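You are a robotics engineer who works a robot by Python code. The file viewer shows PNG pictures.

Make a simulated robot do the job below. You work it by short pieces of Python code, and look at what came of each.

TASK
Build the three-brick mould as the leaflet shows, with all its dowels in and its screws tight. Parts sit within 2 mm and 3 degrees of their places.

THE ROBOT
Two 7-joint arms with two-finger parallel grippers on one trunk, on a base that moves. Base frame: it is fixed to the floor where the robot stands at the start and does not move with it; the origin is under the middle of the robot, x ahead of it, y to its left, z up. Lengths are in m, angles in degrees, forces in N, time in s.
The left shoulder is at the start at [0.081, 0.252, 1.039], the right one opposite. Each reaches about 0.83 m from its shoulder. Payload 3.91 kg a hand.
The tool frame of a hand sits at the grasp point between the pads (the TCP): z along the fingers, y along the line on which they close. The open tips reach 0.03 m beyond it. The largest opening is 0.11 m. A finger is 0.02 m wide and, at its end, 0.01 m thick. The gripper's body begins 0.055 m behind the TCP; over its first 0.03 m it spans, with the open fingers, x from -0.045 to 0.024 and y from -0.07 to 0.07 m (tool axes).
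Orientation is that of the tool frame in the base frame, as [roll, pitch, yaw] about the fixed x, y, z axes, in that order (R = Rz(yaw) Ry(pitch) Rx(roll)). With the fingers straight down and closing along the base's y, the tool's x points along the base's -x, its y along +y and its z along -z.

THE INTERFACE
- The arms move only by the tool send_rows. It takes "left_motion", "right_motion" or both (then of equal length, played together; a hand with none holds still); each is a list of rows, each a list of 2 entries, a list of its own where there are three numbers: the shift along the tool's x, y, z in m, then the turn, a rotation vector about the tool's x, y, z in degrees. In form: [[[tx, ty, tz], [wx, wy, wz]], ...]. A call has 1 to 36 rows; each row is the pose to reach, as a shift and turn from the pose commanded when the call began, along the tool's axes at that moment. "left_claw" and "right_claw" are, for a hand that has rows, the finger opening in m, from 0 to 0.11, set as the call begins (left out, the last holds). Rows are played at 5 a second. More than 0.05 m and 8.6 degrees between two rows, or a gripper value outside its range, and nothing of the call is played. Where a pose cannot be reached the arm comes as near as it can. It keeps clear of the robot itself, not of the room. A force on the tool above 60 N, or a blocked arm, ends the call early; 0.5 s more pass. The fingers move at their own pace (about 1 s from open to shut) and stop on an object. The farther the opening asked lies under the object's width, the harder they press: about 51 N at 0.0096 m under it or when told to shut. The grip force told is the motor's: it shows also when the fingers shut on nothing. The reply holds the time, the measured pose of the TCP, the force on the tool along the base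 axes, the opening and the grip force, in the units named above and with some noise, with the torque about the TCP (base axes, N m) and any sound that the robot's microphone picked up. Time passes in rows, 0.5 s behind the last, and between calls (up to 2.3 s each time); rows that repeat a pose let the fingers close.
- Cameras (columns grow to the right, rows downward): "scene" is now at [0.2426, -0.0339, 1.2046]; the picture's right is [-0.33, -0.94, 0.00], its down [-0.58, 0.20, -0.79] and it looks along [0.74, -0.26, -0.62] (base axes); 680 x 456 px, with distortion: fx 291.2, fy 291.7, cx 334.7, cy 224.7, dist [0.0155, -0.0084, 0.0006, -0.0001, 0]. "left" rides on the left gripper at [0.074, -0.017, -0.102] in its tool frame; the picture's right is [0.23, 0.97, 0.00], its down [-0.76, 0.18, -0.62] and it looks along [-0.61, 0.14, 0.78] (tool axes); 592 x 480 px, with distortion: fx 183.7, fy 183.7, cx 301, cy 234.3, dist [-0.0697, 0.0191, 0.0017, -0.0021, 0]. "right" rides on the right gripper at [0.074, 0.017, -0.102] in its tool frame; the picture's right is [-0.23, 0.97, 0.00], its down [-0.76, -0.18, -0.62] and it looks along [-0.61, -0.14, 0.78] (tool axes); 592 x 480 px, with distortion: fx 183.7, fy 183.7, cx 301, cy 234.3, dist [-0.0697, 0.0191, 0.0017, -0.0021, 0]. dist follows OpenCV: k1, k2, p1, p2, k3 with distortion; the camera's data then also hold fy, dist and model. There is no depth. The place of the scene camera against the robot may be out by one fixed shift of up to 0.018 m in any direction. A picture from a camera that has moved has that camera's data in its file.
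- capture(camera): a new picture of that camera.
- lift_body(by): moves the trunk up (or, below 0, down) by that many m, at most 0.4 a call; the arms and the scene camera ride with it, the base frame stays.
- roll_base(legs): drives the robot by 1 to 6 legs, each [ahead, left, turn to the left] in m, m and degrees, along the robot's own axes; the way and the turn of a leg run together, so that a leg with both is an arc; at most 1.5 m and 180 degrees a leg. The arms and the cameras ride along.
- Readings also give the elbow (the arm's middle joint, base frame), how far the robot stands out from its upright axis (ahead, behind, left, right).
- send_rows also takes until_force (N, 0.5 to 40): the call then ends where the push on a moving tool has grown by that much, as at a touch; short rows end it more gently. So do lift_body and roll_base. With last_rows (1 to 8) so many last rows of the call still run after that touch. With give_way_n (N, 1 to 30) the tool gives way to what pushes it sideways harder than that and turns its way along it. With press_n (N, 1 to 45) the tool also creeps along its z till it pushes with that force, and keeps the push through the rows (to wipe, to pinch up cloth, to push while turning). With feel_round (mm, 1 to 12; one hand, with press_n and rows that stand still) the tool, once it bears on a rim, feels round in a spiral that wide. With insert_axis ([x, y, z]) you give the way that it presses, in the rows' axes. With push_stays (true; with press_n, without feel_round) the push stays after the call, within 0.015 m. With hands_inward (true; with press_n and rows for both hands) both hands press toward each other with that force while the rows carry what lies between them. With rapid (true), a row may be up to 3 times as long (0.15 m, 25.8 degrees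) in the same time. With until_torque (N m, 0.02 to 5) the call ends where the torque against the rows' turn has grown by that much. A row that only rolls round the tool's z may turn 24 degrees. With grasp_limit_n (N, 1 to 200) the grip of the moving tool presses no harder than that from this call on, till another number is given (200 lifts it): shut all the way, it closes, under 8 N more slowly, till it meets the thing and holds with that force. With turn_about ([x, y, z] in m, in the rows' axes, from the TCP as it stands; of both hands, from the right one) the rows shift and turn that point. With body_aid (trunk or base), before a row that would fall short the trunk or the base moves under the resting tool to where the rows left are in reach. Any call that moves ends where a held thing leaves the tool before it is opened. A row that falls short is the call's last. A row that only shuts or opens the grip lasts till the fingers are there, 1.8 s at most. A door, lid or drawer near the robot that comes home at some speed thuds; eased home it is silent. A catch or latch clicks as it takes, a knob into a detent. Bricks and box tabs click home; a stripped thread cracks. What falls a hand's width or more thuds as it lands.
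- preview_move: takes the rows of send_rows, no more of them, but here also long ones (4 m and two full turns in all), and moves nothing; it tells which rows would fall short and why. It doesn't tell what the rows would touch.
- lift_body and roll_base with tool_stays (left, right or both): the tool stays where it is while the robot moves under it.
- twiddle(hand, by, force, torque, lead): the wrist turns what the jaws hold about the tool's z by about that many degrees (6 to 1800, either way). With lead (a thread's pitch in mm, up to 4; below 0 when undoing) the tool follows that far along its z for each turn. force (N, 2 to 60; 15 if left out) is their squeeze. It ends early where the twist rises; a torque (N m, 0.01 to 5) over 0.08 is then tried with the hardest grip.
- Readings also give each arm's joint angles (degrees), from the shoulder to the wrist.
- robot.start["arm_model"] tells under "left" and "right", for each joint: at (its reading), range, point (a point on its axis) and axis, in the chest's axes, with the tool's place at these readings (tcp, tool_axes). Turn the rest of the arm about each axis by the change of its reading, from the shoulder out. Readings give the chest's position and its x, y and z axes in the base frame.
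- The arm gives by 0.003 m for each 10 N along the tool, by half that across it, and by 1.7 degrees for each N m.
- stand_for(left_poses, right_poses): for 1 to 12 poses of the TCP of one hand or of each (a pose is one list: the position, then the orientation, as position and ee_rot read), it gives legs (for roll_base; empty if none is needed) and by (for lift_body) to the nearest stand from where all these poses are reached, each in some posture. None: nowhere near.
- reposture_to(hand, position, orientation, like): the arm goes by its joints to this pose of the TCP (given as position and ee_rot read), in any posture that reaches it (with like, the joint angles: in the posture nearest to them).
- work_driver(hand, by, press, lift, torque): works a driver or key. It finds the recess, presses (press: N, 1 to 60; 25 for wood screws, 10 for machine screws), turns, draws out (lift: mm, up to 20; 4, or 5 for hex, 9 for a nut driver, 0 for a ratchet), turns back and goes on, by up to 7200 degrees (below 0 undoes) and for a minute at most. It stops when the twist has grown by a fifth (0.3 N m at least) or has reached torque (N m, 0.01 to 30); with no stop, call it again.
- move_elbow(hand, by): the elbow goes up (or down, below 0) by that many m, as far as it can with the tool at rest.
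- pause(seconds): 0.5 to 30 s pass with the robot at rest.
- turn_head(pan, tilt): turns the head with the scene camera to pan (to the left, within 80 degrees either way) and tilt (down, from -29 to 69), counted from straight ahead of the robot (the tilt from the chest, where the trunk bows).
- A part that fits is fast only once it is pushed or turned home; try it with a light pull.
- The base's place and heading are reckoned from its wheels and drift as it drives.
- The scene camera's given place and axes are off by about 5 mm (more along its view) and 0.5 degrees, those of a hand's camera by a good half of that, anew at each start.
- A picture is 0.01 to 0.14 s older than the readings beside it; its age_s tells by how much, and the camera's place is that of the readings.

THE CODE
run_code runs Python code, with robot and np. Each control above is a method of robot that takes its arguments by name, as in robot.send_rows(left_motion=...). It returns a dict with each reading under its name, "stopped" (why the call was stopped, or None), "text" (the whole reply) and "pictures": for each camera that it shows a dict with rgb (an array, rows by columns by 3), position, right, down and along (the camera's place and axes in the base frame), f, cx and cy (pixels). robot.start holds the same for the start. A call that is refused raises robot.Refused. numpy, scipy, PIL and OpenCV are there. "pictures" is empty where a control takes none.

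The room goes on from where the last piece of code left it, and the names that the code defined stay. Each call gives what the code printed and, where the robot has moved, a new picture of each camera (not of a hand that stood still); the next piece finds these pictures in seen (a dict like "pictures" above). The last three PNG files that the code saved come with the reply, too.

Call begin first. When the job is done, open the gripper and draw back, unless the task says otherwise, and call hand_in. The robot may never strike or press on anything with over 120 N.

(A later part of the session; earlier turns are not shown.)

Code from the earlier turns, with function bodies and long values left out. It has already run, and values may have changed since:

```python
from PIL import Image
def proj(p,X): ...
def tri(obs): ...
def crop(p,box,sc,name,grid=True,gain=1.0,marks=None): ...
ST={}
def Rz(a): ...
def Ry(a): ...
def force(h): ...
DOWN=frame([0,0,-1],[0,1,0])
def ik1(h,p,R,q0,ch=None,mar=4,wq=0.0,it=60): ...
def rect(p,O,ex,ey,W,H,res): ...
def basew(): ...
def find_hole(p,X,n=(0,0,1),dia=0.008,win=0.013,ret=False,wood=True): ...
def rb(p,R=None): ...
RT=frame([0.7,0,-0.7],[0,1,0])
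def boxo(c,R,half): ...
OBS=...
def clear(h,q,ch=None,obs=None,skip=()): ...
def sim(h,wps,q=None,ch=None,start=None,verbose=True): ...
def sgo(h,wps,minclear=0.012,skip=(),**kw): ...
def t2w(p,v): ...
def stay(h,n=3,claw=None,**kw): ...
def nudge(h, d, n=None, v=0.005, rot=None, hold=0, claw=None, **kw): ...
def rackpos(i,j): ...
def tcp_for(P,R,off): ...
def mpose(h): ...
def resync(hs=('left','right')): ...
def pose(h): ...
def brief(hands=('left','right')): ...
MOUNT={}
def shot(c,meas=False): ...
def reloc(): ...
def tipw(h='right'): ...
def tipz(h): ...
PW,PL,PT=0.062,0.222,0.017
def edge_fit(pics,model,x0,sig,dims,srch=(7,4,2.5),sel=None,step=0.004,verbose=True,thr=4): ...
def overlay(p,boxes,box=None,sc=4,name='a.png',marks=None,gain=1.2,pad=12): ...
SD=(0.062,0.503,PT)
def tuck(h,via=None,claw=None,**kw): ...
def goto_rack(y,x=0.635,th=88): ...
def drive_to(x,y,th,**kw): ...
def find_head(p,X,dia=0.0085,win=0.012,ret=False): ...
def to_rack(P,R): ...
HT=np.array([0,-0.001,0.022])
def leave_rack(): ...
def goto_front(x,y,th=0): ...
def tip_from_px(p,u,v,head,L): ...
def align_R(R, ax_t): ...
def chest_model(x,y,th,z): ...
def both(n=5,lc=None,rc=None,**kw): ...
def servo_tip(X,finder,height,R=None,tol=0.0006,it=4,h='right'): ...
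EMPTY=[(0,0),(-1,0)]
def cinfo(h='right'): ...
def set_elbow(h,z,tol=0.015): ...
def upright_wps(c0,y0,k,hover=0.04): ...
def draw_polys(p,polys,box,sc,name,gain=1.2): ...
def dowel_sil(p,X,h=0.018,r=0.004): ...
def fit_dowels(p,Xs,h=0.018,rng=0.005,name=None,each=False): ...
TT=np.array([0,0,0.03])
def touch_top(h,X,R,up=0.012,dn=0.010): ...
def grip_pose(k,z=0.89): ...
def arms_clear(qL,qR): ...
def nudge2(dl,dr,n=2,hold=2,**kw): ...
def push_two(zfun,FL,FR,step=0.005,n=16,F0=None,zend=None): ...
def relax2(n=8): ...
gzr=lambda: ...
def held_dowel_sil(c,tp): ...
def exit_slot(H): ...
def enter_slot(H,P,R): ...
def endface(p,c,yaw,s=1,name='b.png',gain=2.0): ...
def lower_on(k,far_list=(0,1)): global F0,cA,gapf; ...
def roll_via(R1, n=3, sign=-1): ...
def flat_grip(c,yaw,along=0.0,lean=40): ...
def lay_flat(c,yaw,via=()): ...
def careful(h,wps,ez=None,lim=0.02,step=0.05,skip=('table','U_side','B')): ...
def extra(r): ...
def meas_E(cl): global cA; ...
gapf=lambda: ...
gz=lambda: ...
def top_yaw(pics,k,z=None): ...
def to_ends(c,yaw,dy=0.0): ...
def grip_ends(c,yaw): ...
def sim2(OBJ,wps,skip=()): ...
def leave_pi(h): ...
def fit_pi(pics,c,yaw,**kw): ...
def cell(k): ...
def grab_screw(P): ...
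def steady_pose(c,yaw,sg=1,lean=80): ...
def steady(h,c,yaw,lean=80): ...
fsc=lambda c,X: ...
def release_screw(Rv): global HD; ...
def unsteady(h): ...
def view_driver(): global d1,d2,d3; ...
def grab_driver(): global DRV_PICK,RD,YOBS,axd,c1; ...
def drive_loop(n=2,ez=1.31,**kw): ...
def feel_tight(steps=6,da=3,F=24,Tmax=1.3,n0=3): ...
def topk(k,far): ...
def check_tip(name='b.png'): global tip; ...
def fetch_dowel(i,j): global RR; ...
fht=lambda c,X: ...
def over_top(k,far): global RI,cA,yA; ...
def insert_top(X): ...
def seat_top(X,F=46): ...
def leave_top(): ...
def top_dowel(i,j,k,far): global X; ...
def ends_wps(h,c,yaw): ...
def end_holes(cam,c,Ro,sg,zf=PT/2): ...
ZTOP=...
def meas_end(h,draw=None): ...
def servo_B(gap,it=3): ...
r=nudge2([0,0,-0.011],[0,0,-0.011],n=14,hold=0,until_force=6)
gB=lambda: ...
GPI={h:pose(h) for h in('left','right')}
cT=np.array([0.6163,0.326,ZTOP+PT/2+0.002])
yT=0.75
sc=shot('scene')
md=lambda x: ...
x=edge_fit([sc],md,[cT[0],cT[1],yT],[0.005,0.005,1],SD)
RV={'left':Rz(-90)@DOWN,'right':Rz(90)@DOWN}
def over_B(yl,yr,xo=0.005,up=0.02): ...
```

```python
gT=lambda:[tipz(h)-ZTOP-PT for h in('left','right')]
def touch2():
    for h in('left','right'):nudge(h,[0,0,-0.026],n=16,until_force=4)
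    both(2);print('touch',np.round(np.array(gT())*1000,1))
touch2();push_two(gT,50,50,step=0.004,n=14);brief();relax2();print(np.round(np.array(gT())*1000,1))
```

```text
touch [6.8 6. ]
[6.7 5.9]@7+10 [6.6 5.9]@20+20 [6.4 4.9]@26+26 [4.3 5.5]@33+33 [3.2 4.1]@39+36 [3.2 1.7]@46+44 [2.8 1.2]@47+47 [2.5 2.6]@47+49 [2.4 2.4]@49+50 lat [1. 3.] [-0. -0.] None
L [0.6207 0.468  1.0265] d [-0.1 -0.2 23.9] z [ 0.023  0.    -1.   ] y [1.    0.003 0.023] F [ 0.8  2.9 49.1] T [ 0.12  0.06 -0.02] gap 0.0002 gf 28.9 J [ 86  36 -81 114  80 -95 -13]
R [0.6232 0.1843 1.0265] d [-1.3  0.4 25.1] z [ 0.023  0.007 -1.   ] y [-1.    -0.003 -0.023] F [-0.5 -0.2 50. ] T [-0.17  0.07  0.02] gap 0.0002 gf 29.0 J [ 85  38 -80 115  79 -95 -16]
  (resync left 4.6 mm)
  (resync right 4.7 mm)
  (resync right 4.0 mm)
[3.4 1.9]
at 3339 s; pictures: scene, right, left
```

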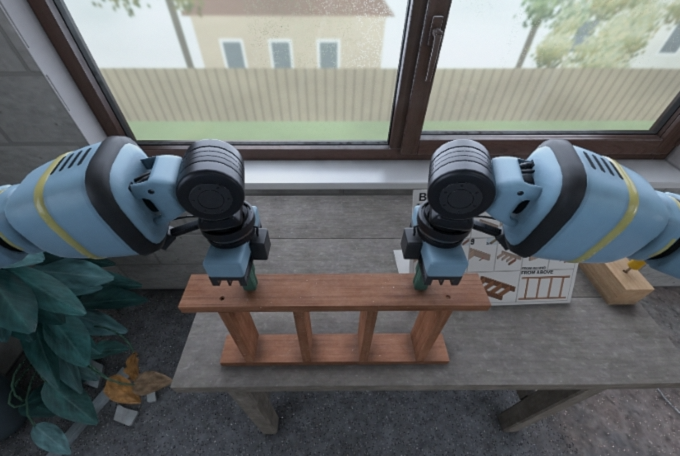

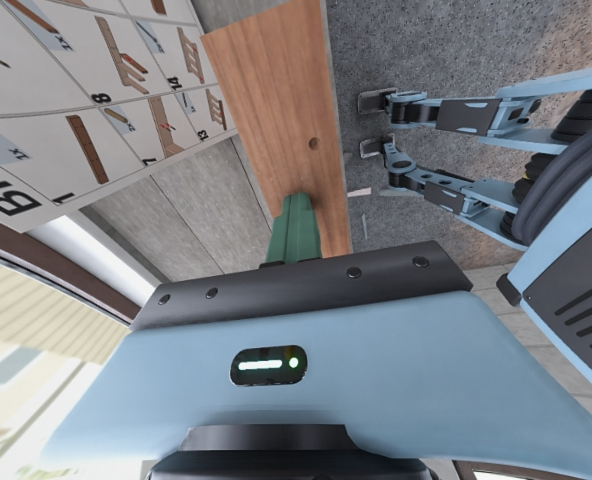

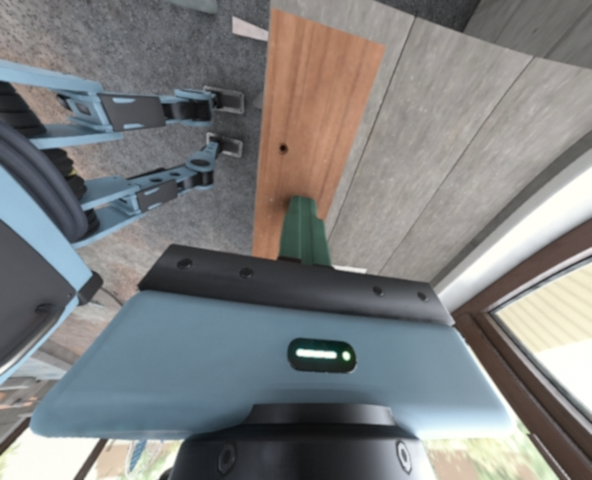

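```python
nudge2([0,0,0.015],[0,0,0.015],n=3,hold=0)
over_B(0.215,0.055,up=0.016);touch2();push_two(gT,50,48,step=0.005,n=14);relax2();print(np.round(np.array(gT())*1000,1))
nudge2([0,0,0.015],[0,0,0.015],n=3,hold=0)
for h,yy in(('right',-0.215),('left',-0.055)):sgo(h,[(tcp_for(cT*[1,1,0]+Rz(yT)@[0.005,yy,ZTOP+PT+0.016],RV[h],TT),RV[h])],hold=2)
print(arms_clear(ST['left_joint angles'],ST['right_joint angles']))
touch2();push_two(gT,48,50,step=0.005,n=14);relax2();print(np.round(np.array(gT())*1000,1))
nudge2([0,0,0.015],[0,0,0.015],n=3,hold=0)
sc=shot('scene');crop(sc,(170,255,500,375),3,'c.png',gain=1.4)
```

```text
(0.058, 'fore', 'fore')
touch [2.9 3.1]
[2.8 3. ]@11+13 [2.7 3. ]@25+24 [2.2 2.6]@32+31 [1.8 2. ]@40+42 [1.7 2. ]@50+48 lat [-3.  6.] [ 4. -3.] None
[2.8 1.7]
(0.054, 'fore', 'fore')
touch [3.7 2.7]
[3.6 2.6]@13+13 [3.5 2.4]@23+25 [2.  2.3]@30+32 [1.9 2.1]@41+41 [1.8 2.1]@46+48 lat [0. 1.] [ 1. -7.] None
  (resync left 5.2 mm)
  (resync right 7.5 mm)
  (resync left 4.4 mm)
  (resync right 5.1 mm)
[1.9 2.1]
at 3387 s; pictures: scene, right, left, c.png
```

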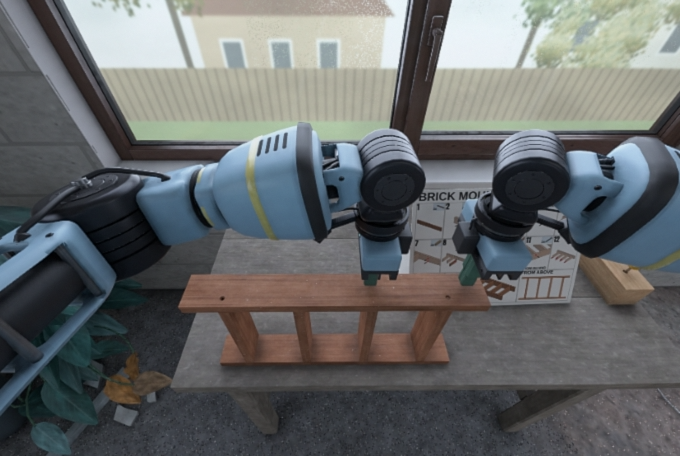

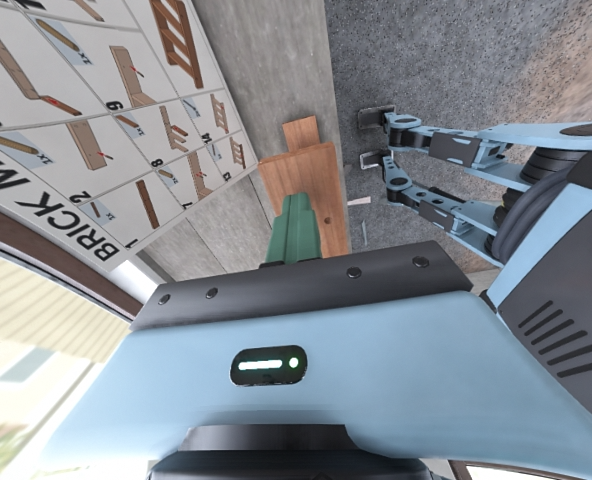

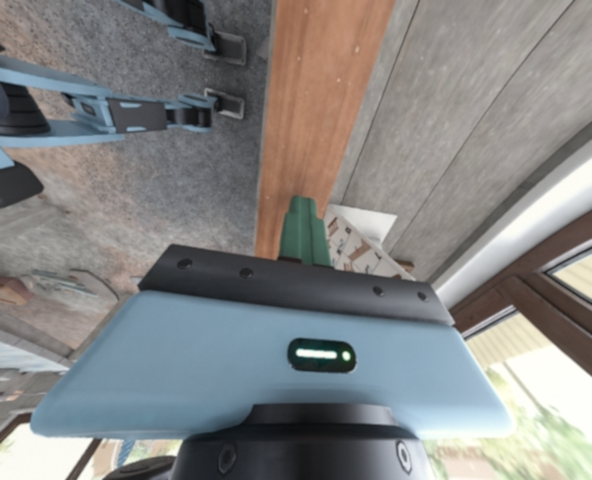

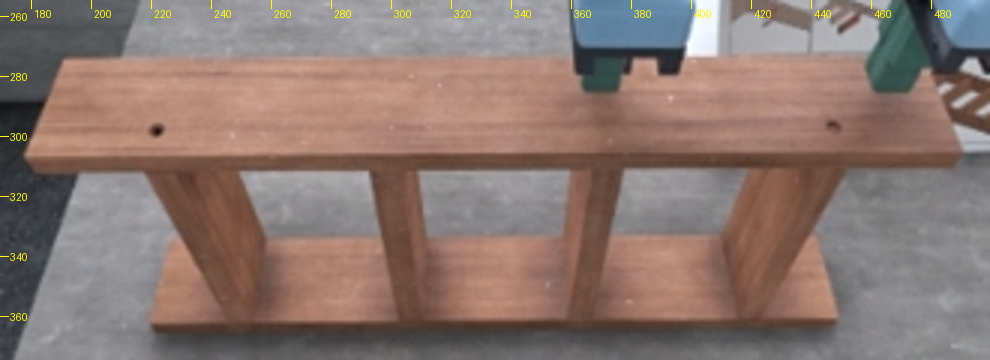

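```python
print(list(OBS.keys()))
print(pose('left'),pose('right'),basew())
```

```text
['leaf', 'strut', 'table', 'block', 'red', 'wall', 'sill', 'handle', 'leaf_foot', 'yel', 'U_side', 'U_0', 'U_1', 'U_2', 'U_3', 'U_B']
(array([0.6217, 0.2681, 1.041 ]), array([[ 0.0002,  1.    ,  0.0035],
       [ 1.    , -0.0002,  0.0017],
       [ 0.0017,  0.0035, -1.    ]])) (array([0.6252, 0.1099, 1.0412]), array([[ 0.0051, -1.    ,  0.0035],
       [-1.    , -0.0051,  0.    ],
       [-0.    , -0.0035, -1.    ]])) [ 0.234   0.3304 -0.1098]
at 3387 s; pictures: none, as the robot has not moved
```

```python
resync()
nudge('left',[0,0,0.05],v=0.015);nudge('right',[0,0,0.05],v=0.015)
leave_top();cinfo('right')
p=pose('left')[0]
tuck('left',via=[(p+[0.0,0.03,0.03],Rz(-80)@Ry(-10)@DOWN),([0.66,0.50,1.16],Rz(-35)@Ry(-35)@DOWN)],claw=0.085);set_elbow('left',1.12);cinfo('left')
s=reloc();print(basew())
crop(s,(150,100,520,420),2.5,'a.png')
```

```text
clear (0.113, 'U_B', 'cam') [ 0.42 -0.17  1.11] [ 55.  51. -38. 130.  38. -93.  53.]
clear (0.112, 'U_B', 'cam') [0.42 0.82 1.11] [ 55.  49. -38. 130.  37. -94.  53.]
reloc shift [ 0.1 -0.3] rot 0.01 inl 9 / 9 med 0.18
[ 0.2341  0.3301 -0.0959]
at 3401 s; pictures: scene, right, left, a.png
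```

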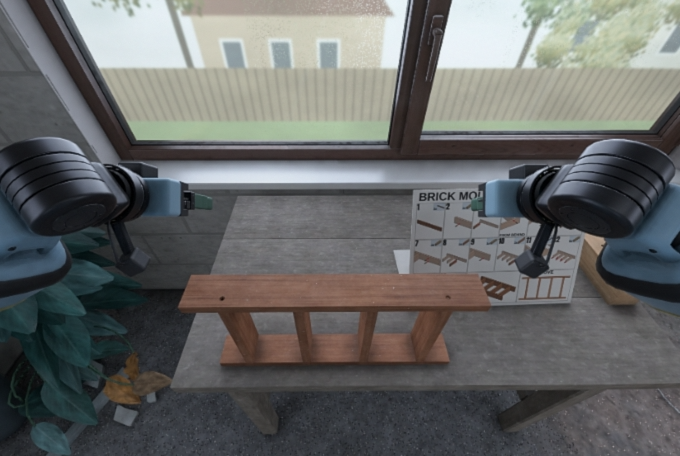

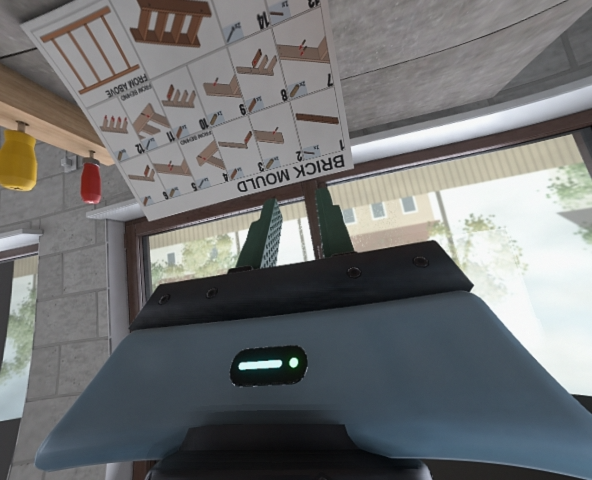

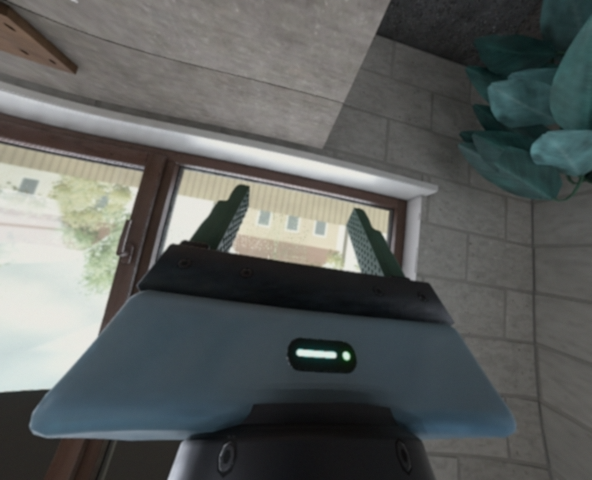

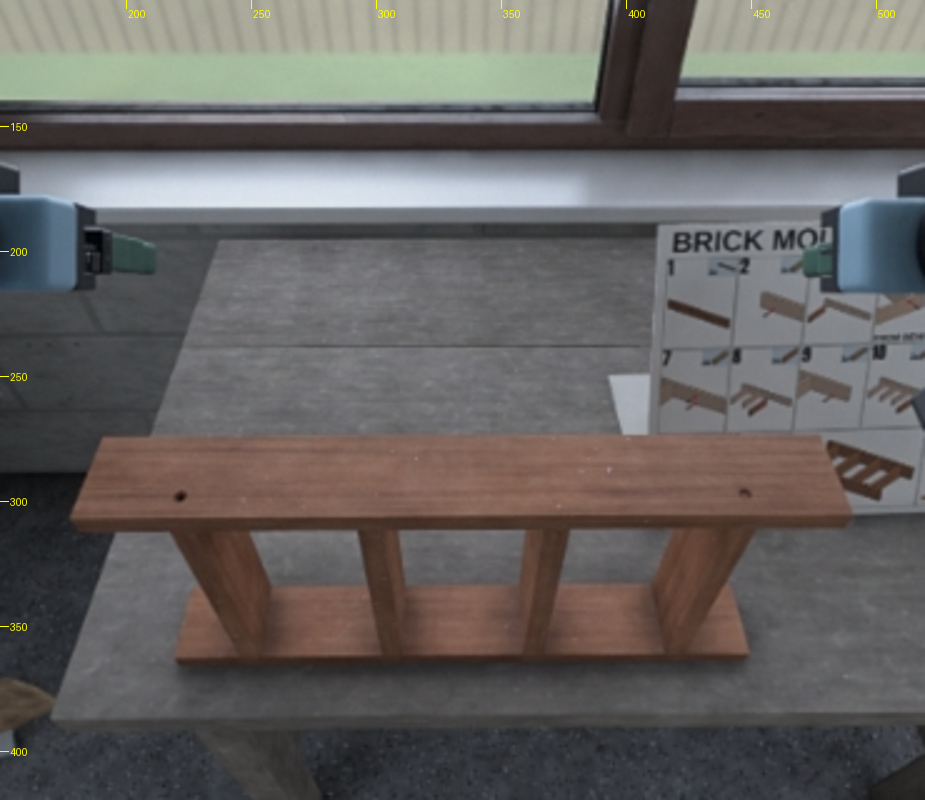

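```python
print(RT, MOUNT['right'][0], OBS['U_B'])
goto_front(0.09,0.40)
RL=Ry(-75)@DOWN
def level_view(h,y,xc=0.495,zc=0.968,R=RL):
    P=np.array([xc,y,zc])-R@MOUNT[h][0]
    return P,R
for y in(0.14,0.26):
    P,R=level_view('right',y);print(P)
    q,e=ik1('right',P,R,np.array(ST['right_joint angles'],float),mar=1,it=60);print(np.round(q),e,clear('right',q))
```

```text
[[-0.7071  0.      0.7071]
 [ 0.      1.      0.    ]
 [-0.7071  0.     -0.7071]] [ 0.0723  0.0191 -0.1031] (array([0.6163, 0.326 , 0.9876]), array([[ 0.9999, -0.0131,  0.    ],
       [ 0.0131,  0.9999,  0.    ],
       [ 0.    ,  0.    ,  1.    ]]), array([0.031 , 0.2515, 0.0085]))
reloc shift [ 0.5 -0.1] rot -0.08 inl 7 / 7 med 0.33
at [ 0.0854  0.4045 -0.1763]
[0.6133 0.1209 1.0112]
[ 31.  49. -41. 118. -14. -52.  69.] 5.8761339492237825e-05 (0.031, 'U_B', 'body')
[0.6133 0.2409 1.0112]
[ 41.  34. -56. 115. -21. -67.  69.] 6.322581939139622e-07 (0.03, 'U_B', 'body')
at 3403 s; pictures: scene, right, left
```

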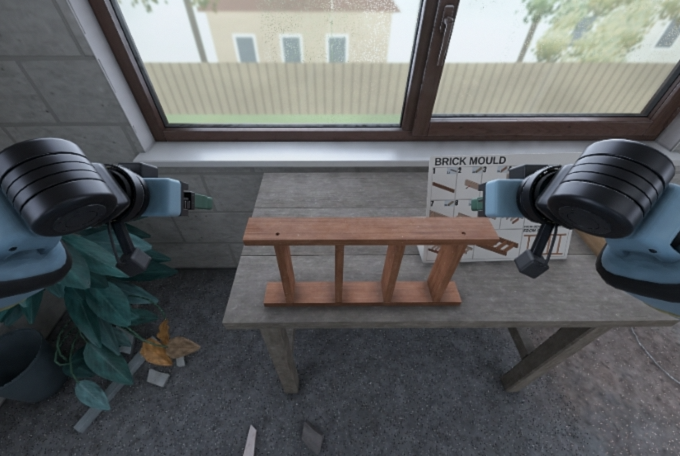

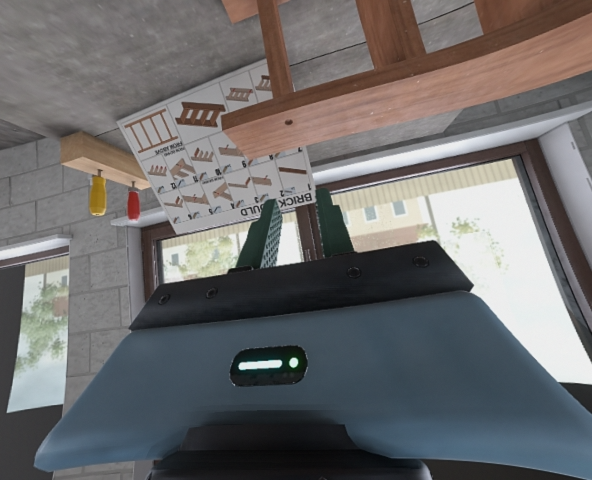

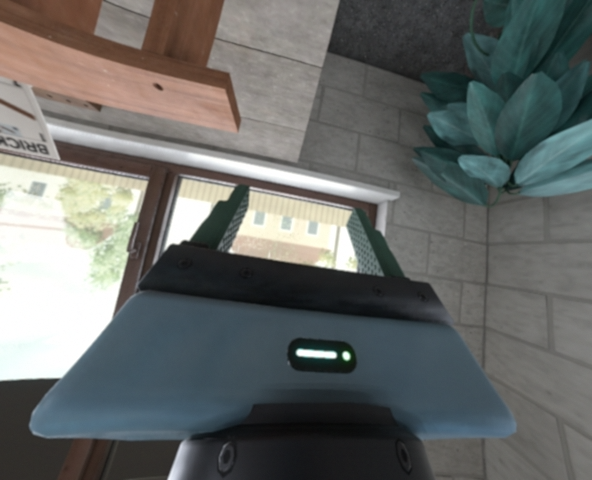

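```python
RL=Ry(-88)@DOWN
LV={}
P,R=level_view('right',0.14,0.50,0.970,RL);print(P)
sgo('right',[(P+[-0.05,0,0.03],R),(P,R)],hold=2);LV[0]=shot('right');cinfo()
P,R=level_view('right',0.264,0.50,0.970,RL)
sgo('right',[(P,R)],hold=2);LV[1]=shot('right');cinfo()
def joint_rect(p,y):
    X=np.array([0.5865,y,0.977])
    return np.clip(rect(p,X+[0,0.03,0.03],np.array([0,-1.,0]),np.array([0,0,-1.]),0.06,0.06,0.000125).astype(float)*1.5,0,255).astype(np.uint8)
Image.fromarray(np.hstack([joint_rect(LV[1],0.264),joint_rect(LV[0],0.14)])).save('a.png')
```

```text
[0.6055 0.1209 1.0387]
clear (0.047, 'U_B', 'body') [ 0.19 -0.09  1.04] [ 27.  50. -40. 118. -34. -47.  82.]
clear (0.047, 'U_B', 'body') [0.24 0.   0.99] [ 33.  31. -49. 116. -39. -59.  71.]
at 3407 s; pictures: scene, right, a.png
```

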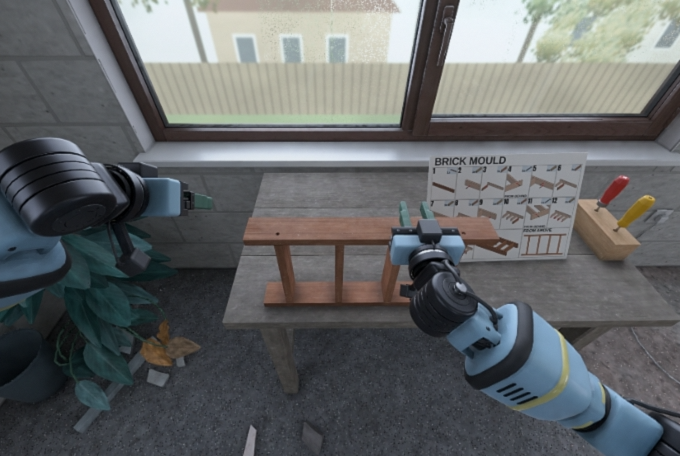

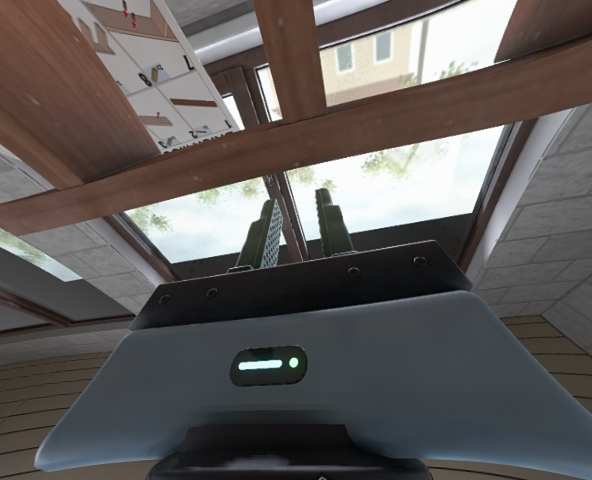

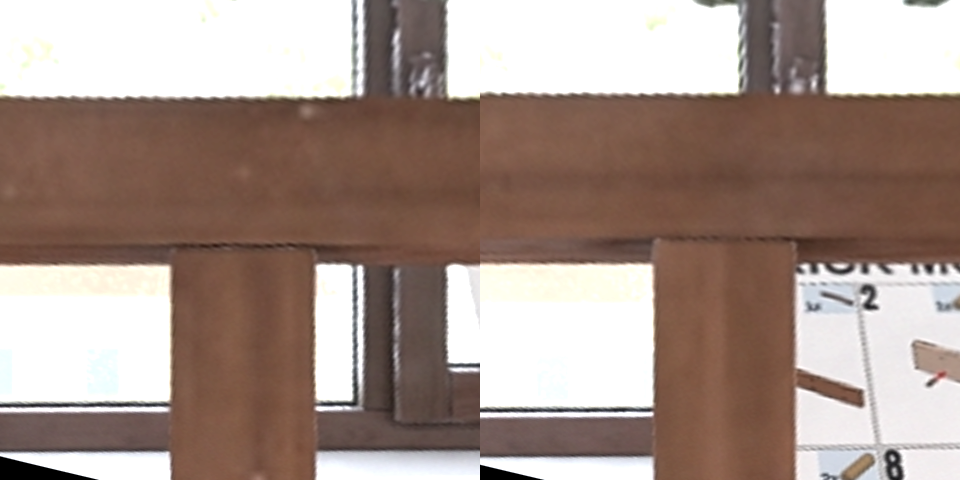

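```python
p,R=pose('right')
tuck('right',via=[(p+[-0.05,-0.05,0.04],R)],claw=0.03);set_elbow('right',1.12)
P,R=level_view('left',0.512,0.50,0.972,RL);print(P)
sgo('left',[(P+[-0.05,0.05,0.03],R),(P,R)],hold=2);LV[3]=shot('left');cinfo('left')
P,R=level_view('left',0.388,0.50,0.972,RL)
sgo('left',[(P,R)],hold=2);LV[2]=shot('left');cinfo('left')
Image.fromarray(np.hstack([joint_rect(LV[3],0.512),joint_rect(LV[2],0.388)])).save('a.png')
p,R=pose('left')
tuck('left',via=[(p+[-0.05,0.08,0.04],R)],claw=0.085);set_elbow('left',1.12)
print(rackpos(-2,0),rackpos(-2,1),OBS['red'],OBS['yel'],OBS['block'])
```

```text
[0.6089 0.5296 1.0465]
clear (0.05, 'U_B', 'body') [0.27 0.79 1.  ] [ 40.  29. -57. 115. -38. -66.  73.]
clear (0.049, 'U_B', 'body') [0.3  0.68 0.98] [ 44.   9. -63. 102. -46. -72.  71.]
[ 1.0004 -0.3434  0.7625] [ 1.0509 -0.3426  0.7625] (array([ 0.8792, -0.412 ,  0.8765]), array([[1., 0., 0.],
       [0., 1., 0.],
       [0., 0., 1.]]), array([0.02  , 0.02  , 0.0565])) (array([ 0.797 , -0.4184,  0.8769]), array([[1., 0., 0.],
       [0., 1., 0.],
       [0., 0., 1.]]), array([0.02  , 0.02  , 0.0569])) (array([ 0.845 , -0.4175,  0.7825]), array([[1., 0., 0.],
       [0., 1., 0.],
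       [0., 0., 1.]]), array([0.11  , 0.0425, 0.0425]))
at 3419 s; pictures: scene, right, left, a.png
```

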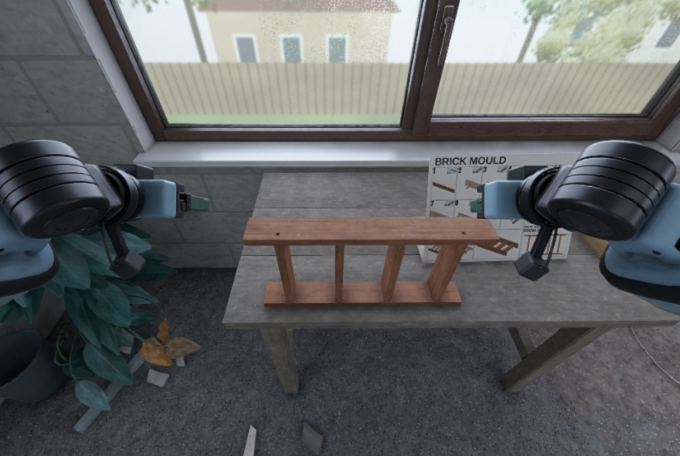

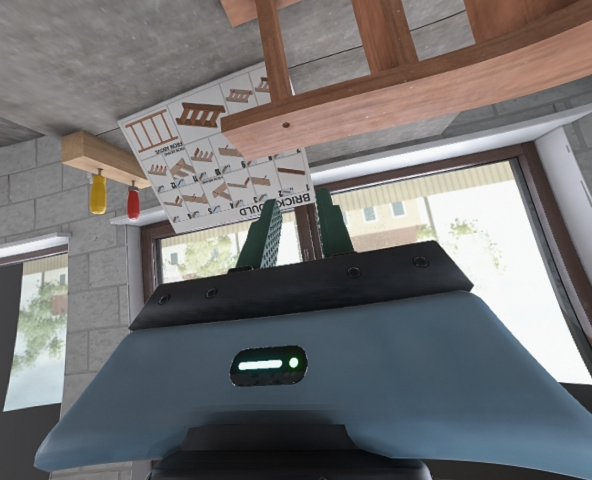

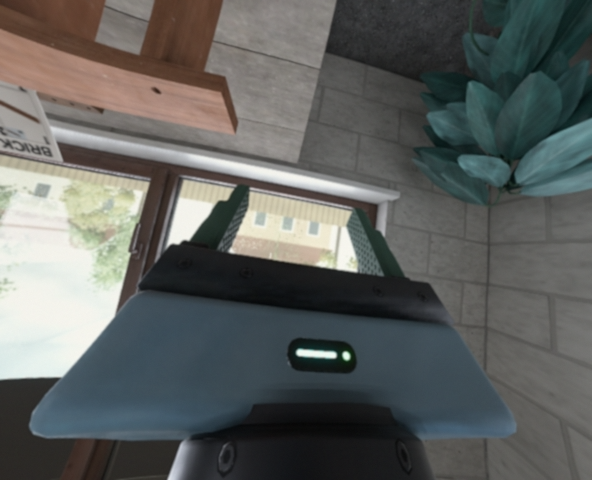

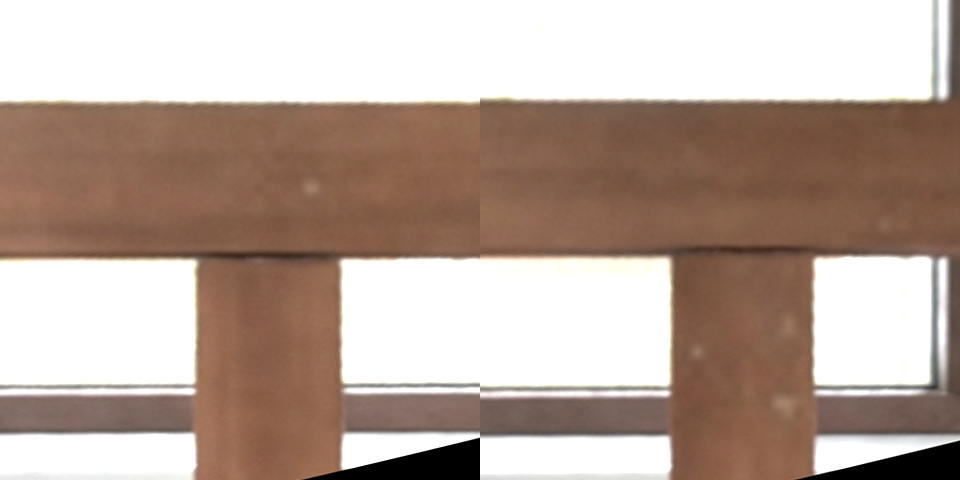

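```python
import re
hits=[]
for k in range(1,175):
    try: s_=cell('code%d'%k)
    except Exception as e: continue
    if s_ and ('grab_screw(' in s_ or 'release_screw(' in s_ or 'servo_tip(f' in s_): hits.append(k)
print(hits)
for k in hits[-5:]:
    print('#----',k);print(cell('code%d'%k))
```

```text
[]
at 3419 s; pictures: none, as the robot has not moved
```

```python
set_elbow('left',1.12);set_elbow('right',1.12)
for xx,yy in((0.15,0.3),(0.2,0.1),(0.24,-0.1),(0.24,-0.35)):
    ch=chest_model(xx,yy,0,1.25);print(clear('left',ST['left_joint angles'],ch),clear('right',ST['right_joint angles'],ch))
goto_rack(-0.85)
RS=Rz(90)@DOWN;S0=rackpos(-2,1);SH_=S0*[1,1,0]+[0,0,0.785]
to_rack([S0[0],S0[1]+0.03,0.85],RS);v1=shot('right');h1=find_head(v1,SH_);print(h1,S0)
sgo('right',[(tcp_for(h1['P']+[0,0,0.022],RS,HT),RS)],hold=1,skip=('table',),claw=0.022,v=0.015);v3=shot('right');h3=find_head(v3,h1['P'],win=0.008);print(h3);cinfo()
print(tri([(v1,*h1['uv']),(v3,*h3['uv'])]))
u,w=h3['uv'].astype(int);crop(v3,(u-25,w-30,u+25,w+20),9,'a.png',marks=[h3['uv']])
```

```text
(0.13, 'U_B', 'body') (0.132, 'U_B', 'body')
(0.108, 'U_B', 'cam') (0.215, 'U_B', 'body')
(0.1, 'U_B', 'cam') (0.221, 'yel', 'body')
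(0.129, 'U_B', 'fore') (0.248, 'yel', 'body')
reloc shift [1.2 1.6] rot 0.73 inl 27 / 27 med 0.16
reloc shift [-0.7  1.3] rot 0.26 inl 28 / 28 med 0.22
at [ 0.6335 -0.8499 87.9165]
{'P': array([ 1.0514, -0.3439,  0.785 ]), 'uv': array([289.5964, 154.8867]), 'd': np.float64(0.008801357503344999)} [ 1.0509 -0.3426  0.7625]
{'P': array([ 1.0515, -0.3455,  0.785 ]), 'uv': array([297.3149, 194.8987]), 'd': np.float64(0.008465100210729638)}
clear (0.07, 'block', 'body') [ 1.09 -0.64  1.08] [ 56.  40. -51.  62.  58. -82.  12.]
(array([ 1.0524, -0.3421,  0.7778]), [array([-0.09,  0.02]), array([ 0.09, -0.02])])
at 3439 s; pictures: scene, right, left, a.png
```

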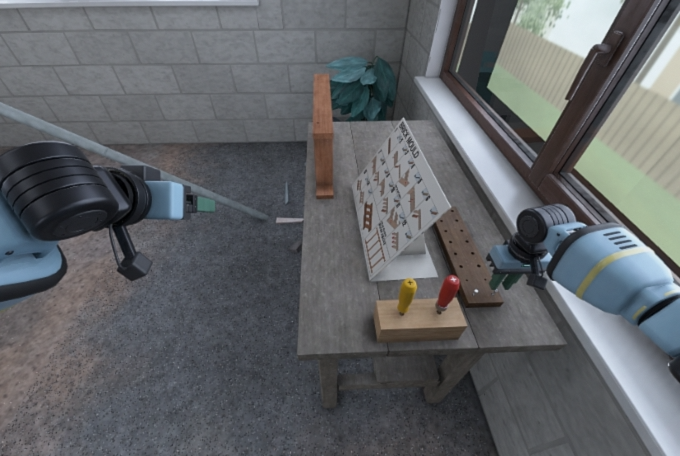

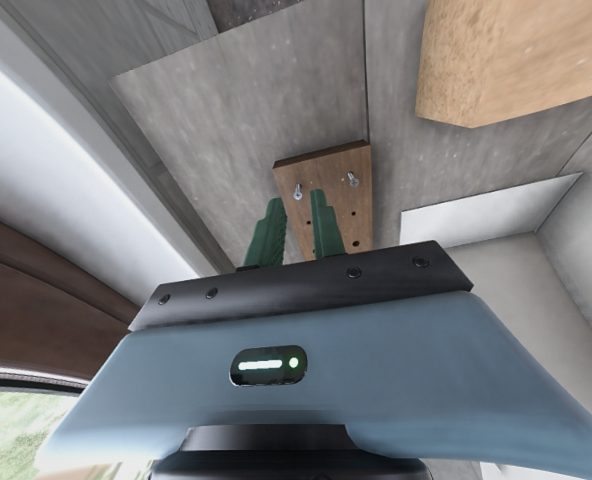

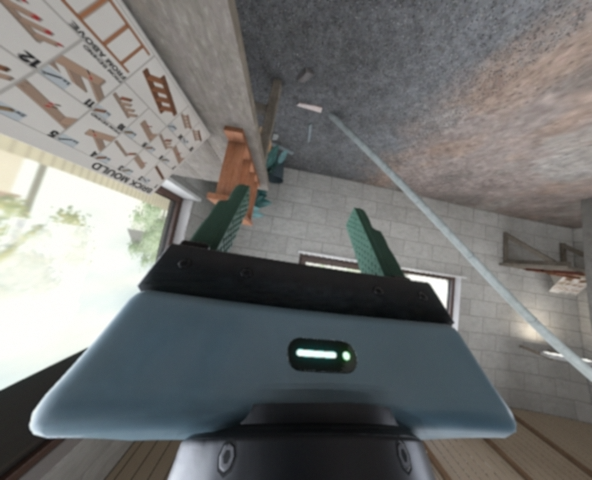

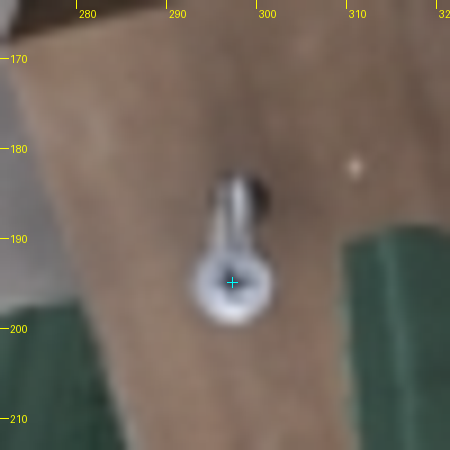

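```python
stay('right',2);v3=shot('right');h3=find_head(v3,h3['P'],win=0.008);print(h3,HT)
grab_screw(h3['P']);EMPTY.append((-2,1))
```

```text
{'P': array([ 1.0517, -0.3455,  0.785 ]), 'uv': array([297.0935, 194.9547]), 'd': np.float64(0.008192996326035902)} [ 0.    -0.001  0.022]
R [ 1.0503 -0.3441  0.8064] d [-0.4  1.4 -0.6] z [-0.002 -0.    -1.   ] y [-1.    -0.006  0.002] F [-0.2  0.5  0.3] T [0.02 0.02 0.02] gap 0.006 gf 51.2 J [ 55  38 -51  59  57 -79  10]
R [ 1.0516 -0.3443  0.8463] d [ 0.6  0.8 -0.4] z [-0.002  0.002 -1.   ] y [-1.    -0.006  0.002] F [-0.1 -0.   0. ] T [ 0.02 -0.02 -0.01] gap 0.006 gf 51.5 J [ 56  41 -50  66  58 -84  12]
at 3445 s; pictures: scene, right, a.png
```

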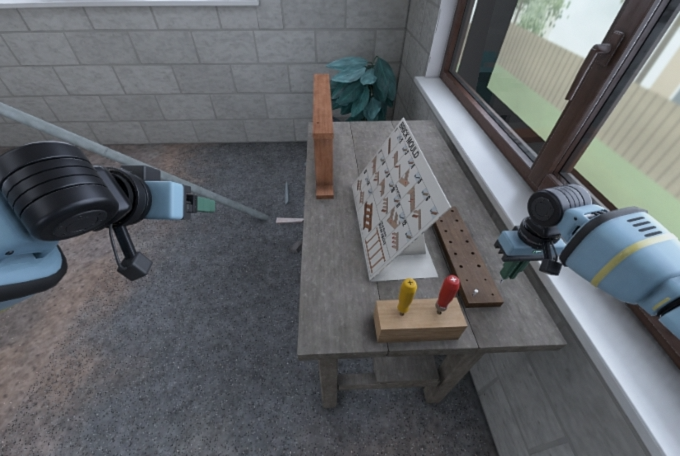

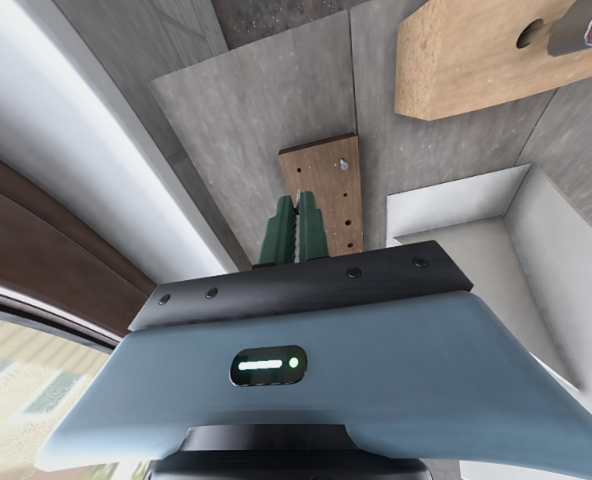

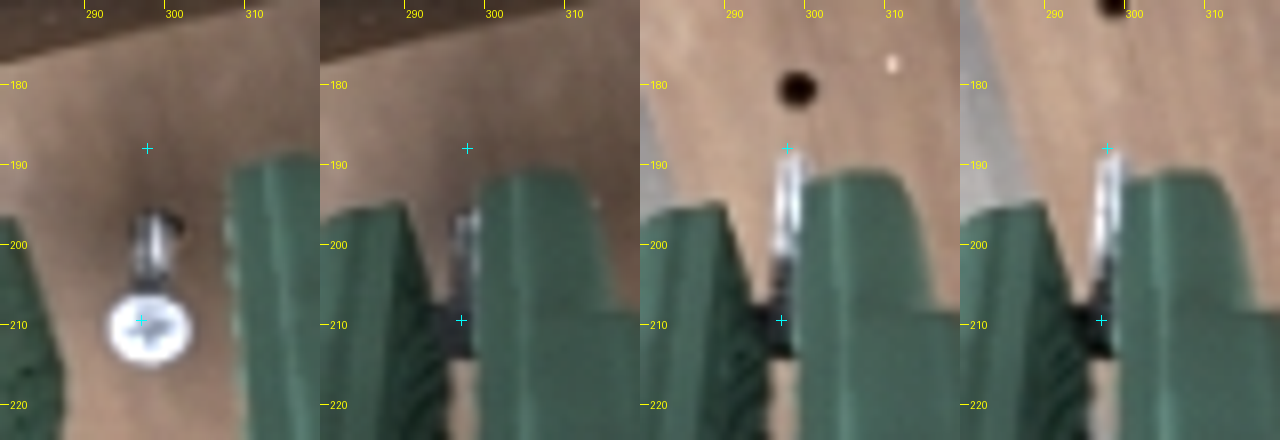

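```python
leave_rack();p=goto_front(0.225,0.40)
ZB=0.9865
def fit_B(pics,c,yaw,**kw):
    md=lambda x:(np.array([x[0],x[1],ZB]),Rz(x[2]))
    x=edge_fit(pics,md,[c[0],c[1],yaw],[0.005,0.005,1],SD,**kw);return md(x)[0],x[2]
cT,yT=fit_B([p],cT,yT);print(cT,yT)
OBS['U_B']=boxo(cT,Rz(yT),np.array(SD)/2)
ZS=0.9955;HS=np.r_[(cT+Rz(yT)@[-0.016,0.186,0])[:2],ZS];print(HS)
overlay(p,[(cT,Rz(yT),SD)],marks=[HS,np.r_[(cT+Rz(yT)@[-0.016,-0.186,0])[:2],ZS]])
PLs,RLs=steady_pose(cT,yT)
wl=[([PLs[0],PLs[1]+0.12,1.09],Rz(-90)@Ry(-35)@DOWN),(PLs+[0,0.08,0.005],RLs),(PLs,RLs)]
qL,_,_=sim('left',wl)
for yw in(0,30,60):
    Rr=Rz(yw)@DOWN;wr=[([0.66,0.32,1.16],Rz(yw/2)@Ry(-25)@DOWN),(HS+[0,0,0.10],Rr),(HS+[0,0,0.043],Rr)]
    qR,_,_=sim('right',wr);print(arms_clear(qL,qR))
```

```text
reloc shift [21.5 -3.1] rot -1.64 inl 12 / 12 med 0.21
reloc shift [-0.2 -0.1] rot -0.00 inl 12 / 12 med 0.17
at [ 0.2175  0.3984 -0.3274]
edge fit [0.6181 0.3243 0.8344] n 408 med 0.18
[0.6181 0.3243 0.9865] 0.8343752240660187
[0.5994 0.51   0.9955]
sim left err 0.0000 margin 13 clear (0.035, 'U_B', 'body') q [ 29.  49. -35. 102. 129. -58. -84.]
sim right err 0.0000 margin 1 clear (0.088, 'U_B', 'body') q [  80.   -7.  -72.   85.   67. -107.   85.]
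(0.071, 'body', 'body')
sim right err 0.0000 margin 1 clear (0.088, 'U_B', 'body') q [  79.   -7.  -71.   85.   66. -108.   54.]
(0.073, 'body', 'body')
sim right err 0.0000 margin 2 clear (0.088, 'U_B', 'body') q [  79.   -7.  -71.   85.   66. -108.   25.]
(0.082, 'body', 'body')
at 3465 s; pictures: scene, right, left, a.png
```

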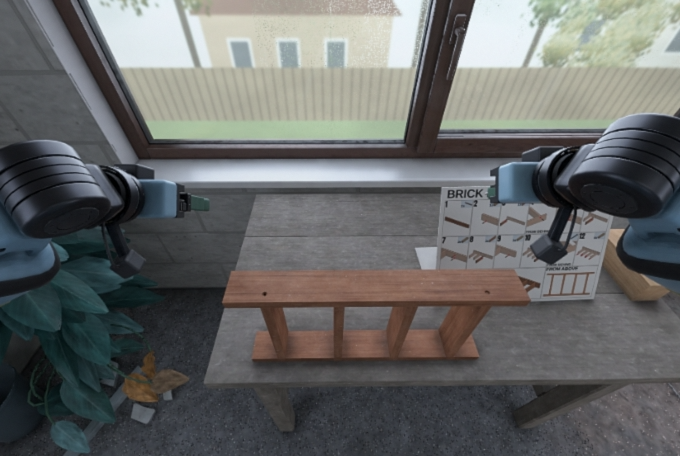

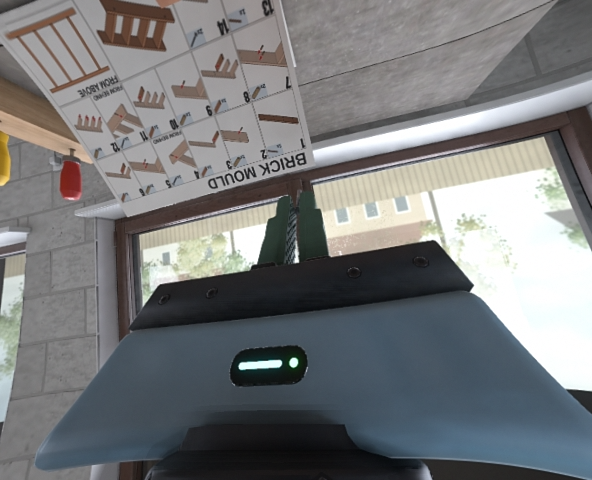

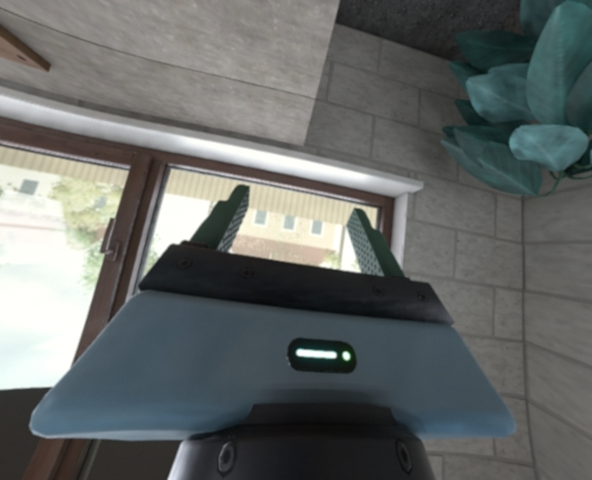

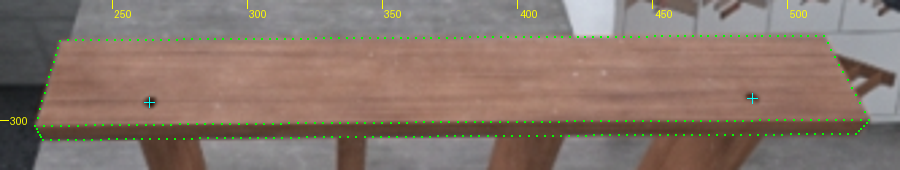

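```python
drive_to(0.19,0.41,0);p=reloc();print(basew())
cT,yT=fit_B([p],cT,yT);OBS['U_B']=boxo(cT,Rz(yT),np.array(SD)/2);HS=np.r_[(cT+Rz(yT)@[-0.016,0.186,0])[:2],ZS];print(HS)
# left hand out of the way
sgo('left',[(rb([0.42,0.36,1.13]),Rz(10)@RT)]);cinfo('left')
sgo('right',[([0.66,0.26,1.17],Rz(15)@Ry(-25)@DOWN)]);set_elbow('right',1.28)
RI=Rz(30)@DOWN
qR,_,_=sim('right',[(HS+[0,0,0.10],RI),(HS+[0,0,0.043],RI)]);print(arms_clear(ST['left_joint angles'],qR))
sgo('right',[(HS+[0,0,0.10],RI)],hold=1);cinfo()
cr=shot('right');f=find_hole(cr,HS,dia=0.007,win=0.012,wood=False);print(f)
crop(cr,(275,155,325,215),12,'a.png',marks=proj(cr,[HS]))
```

```text
reloc shift [-0.2  0.3] rot -0.00 inl 10 / 10 med 0.26
[0.192  0.4162 0.2677]
edge fit [0.618  0.3243 0.7985] n 407 med 0.12
[0.5994 0.51   0.9955]
clear (0.214, 'U_B', 'body') [0.28 0.98 1.19] [ 45.  76. -28. 138.  48. -83.  62.]
sim right err 0.0000 margin 20 clear (0.089, 'U_B', 'body') q [ 96.  -3. -90.  81.  87. -90.  54.]
(0.113, 'body', 'body')
clear (0.145, 'U_B', 'body') [0.54 0.21 1.26] [101.  -3. -86.  81.  90. -94.  54.]
{'uv': array([300.4264, 171.6537]), 'P': array([0.5968, 0.5101, 0.9955]), 'd': np.float64(0.0077324853068572496), 'dist': np.float64(0.21620075800408786), 'ca': np.float64(0.9391132101025113), 'im': None}
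at 3473 s; pictures: scene, right, left, a.png
```

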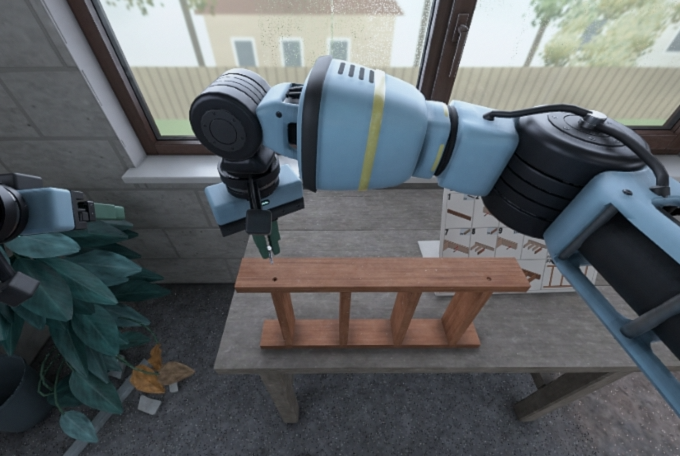

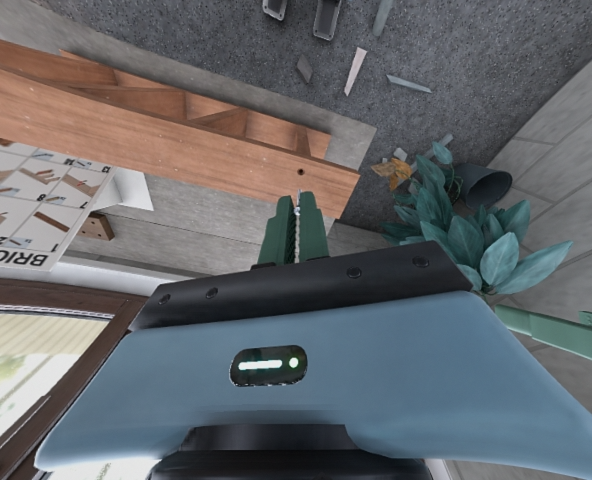

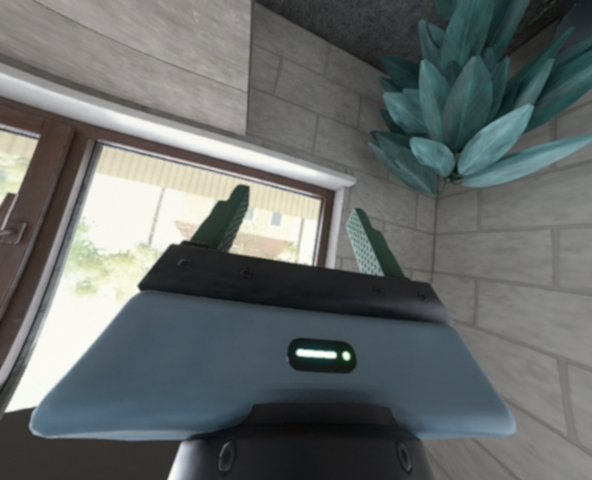

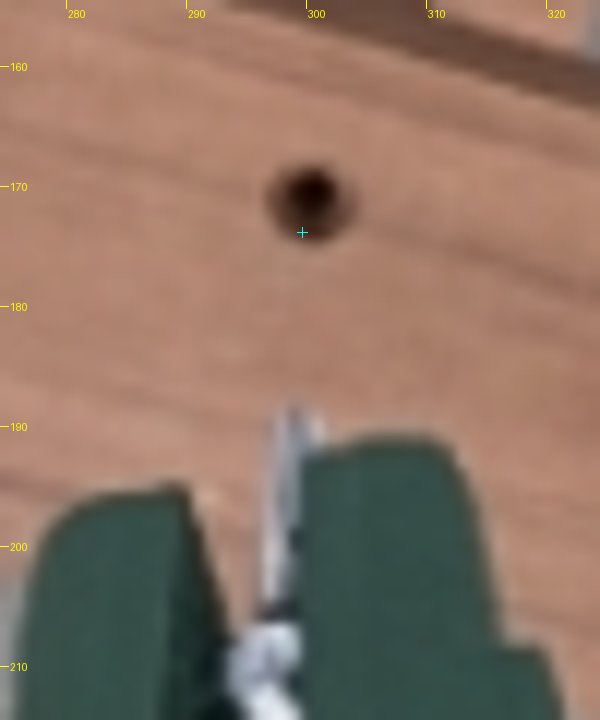

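```python
tip=tip_from_px(cr,299.2,189.0,HT,0.040);print(tip)
RI=align_R(Rz(30)@DOWN,tip-HT)
fsc=lambda c,X:find_hole(c,X,dia=0.007,win=0.010,wood=False)
HS,c=servo_tip(f['P'],fsc,0.014,R=RI,tol=0.0005)
sc=shot('scene');u,v=proj(sc,HS)[0].astype(int)
a=crop(c,(280,165,320,205),11,'a.png',marks=proj(c,[HS,t2w(c,tip)]));b=crop(sc,(u-20,v-30,u+20,v+10),11,'a.png',marks=proj(sc,[HS,t2w(c,tip),t2w(c,HT)]),gain=1.3)
nudge('right',[0,0,-0.038],n=36,until_force=3);print('tip',(tipw()-HS)*1000);brief()
cr=shot('right');c_=crop(cr,(280,175,320,215),11,'a.png')
Image.fromarray(np.hstack([np.array(i) for i in(a,b,c_)])).save('a.png')
```

```text
[-0.0011 -0.      0.062 ]
servo [[0.7, -0.4], [-0.5, -0.5], [-0.3, -0.0]]
tip [  0.7113  -0.125  -19.1555]
L [0.6093 0.7794 1.1316] d [-0.4  0.8  1.3] z [ 0.7    0.117 -0.705] y [-0.167  0.986 -0.001] F [ 0.5 -0.9  0.1] T [ 0.   -0.01 -0.02] gap 0.0854 gf 0.1 J [ 45  76 -28 138  48 -83  62]
R [0.5972 0.511  1.0383] d [0. 0. 0.] z [-0.009 -0.037 -0.999] y [-0.5    0.866 -0.028] F [-0.1  0.3 -0.6] T [ 0.01 -0.03  0.  ] gap 0.006 gf 50.8 J [ 96  -4 -90  79  86 -92  54]
at 3483 s; pictures: scene, right, a.png
```

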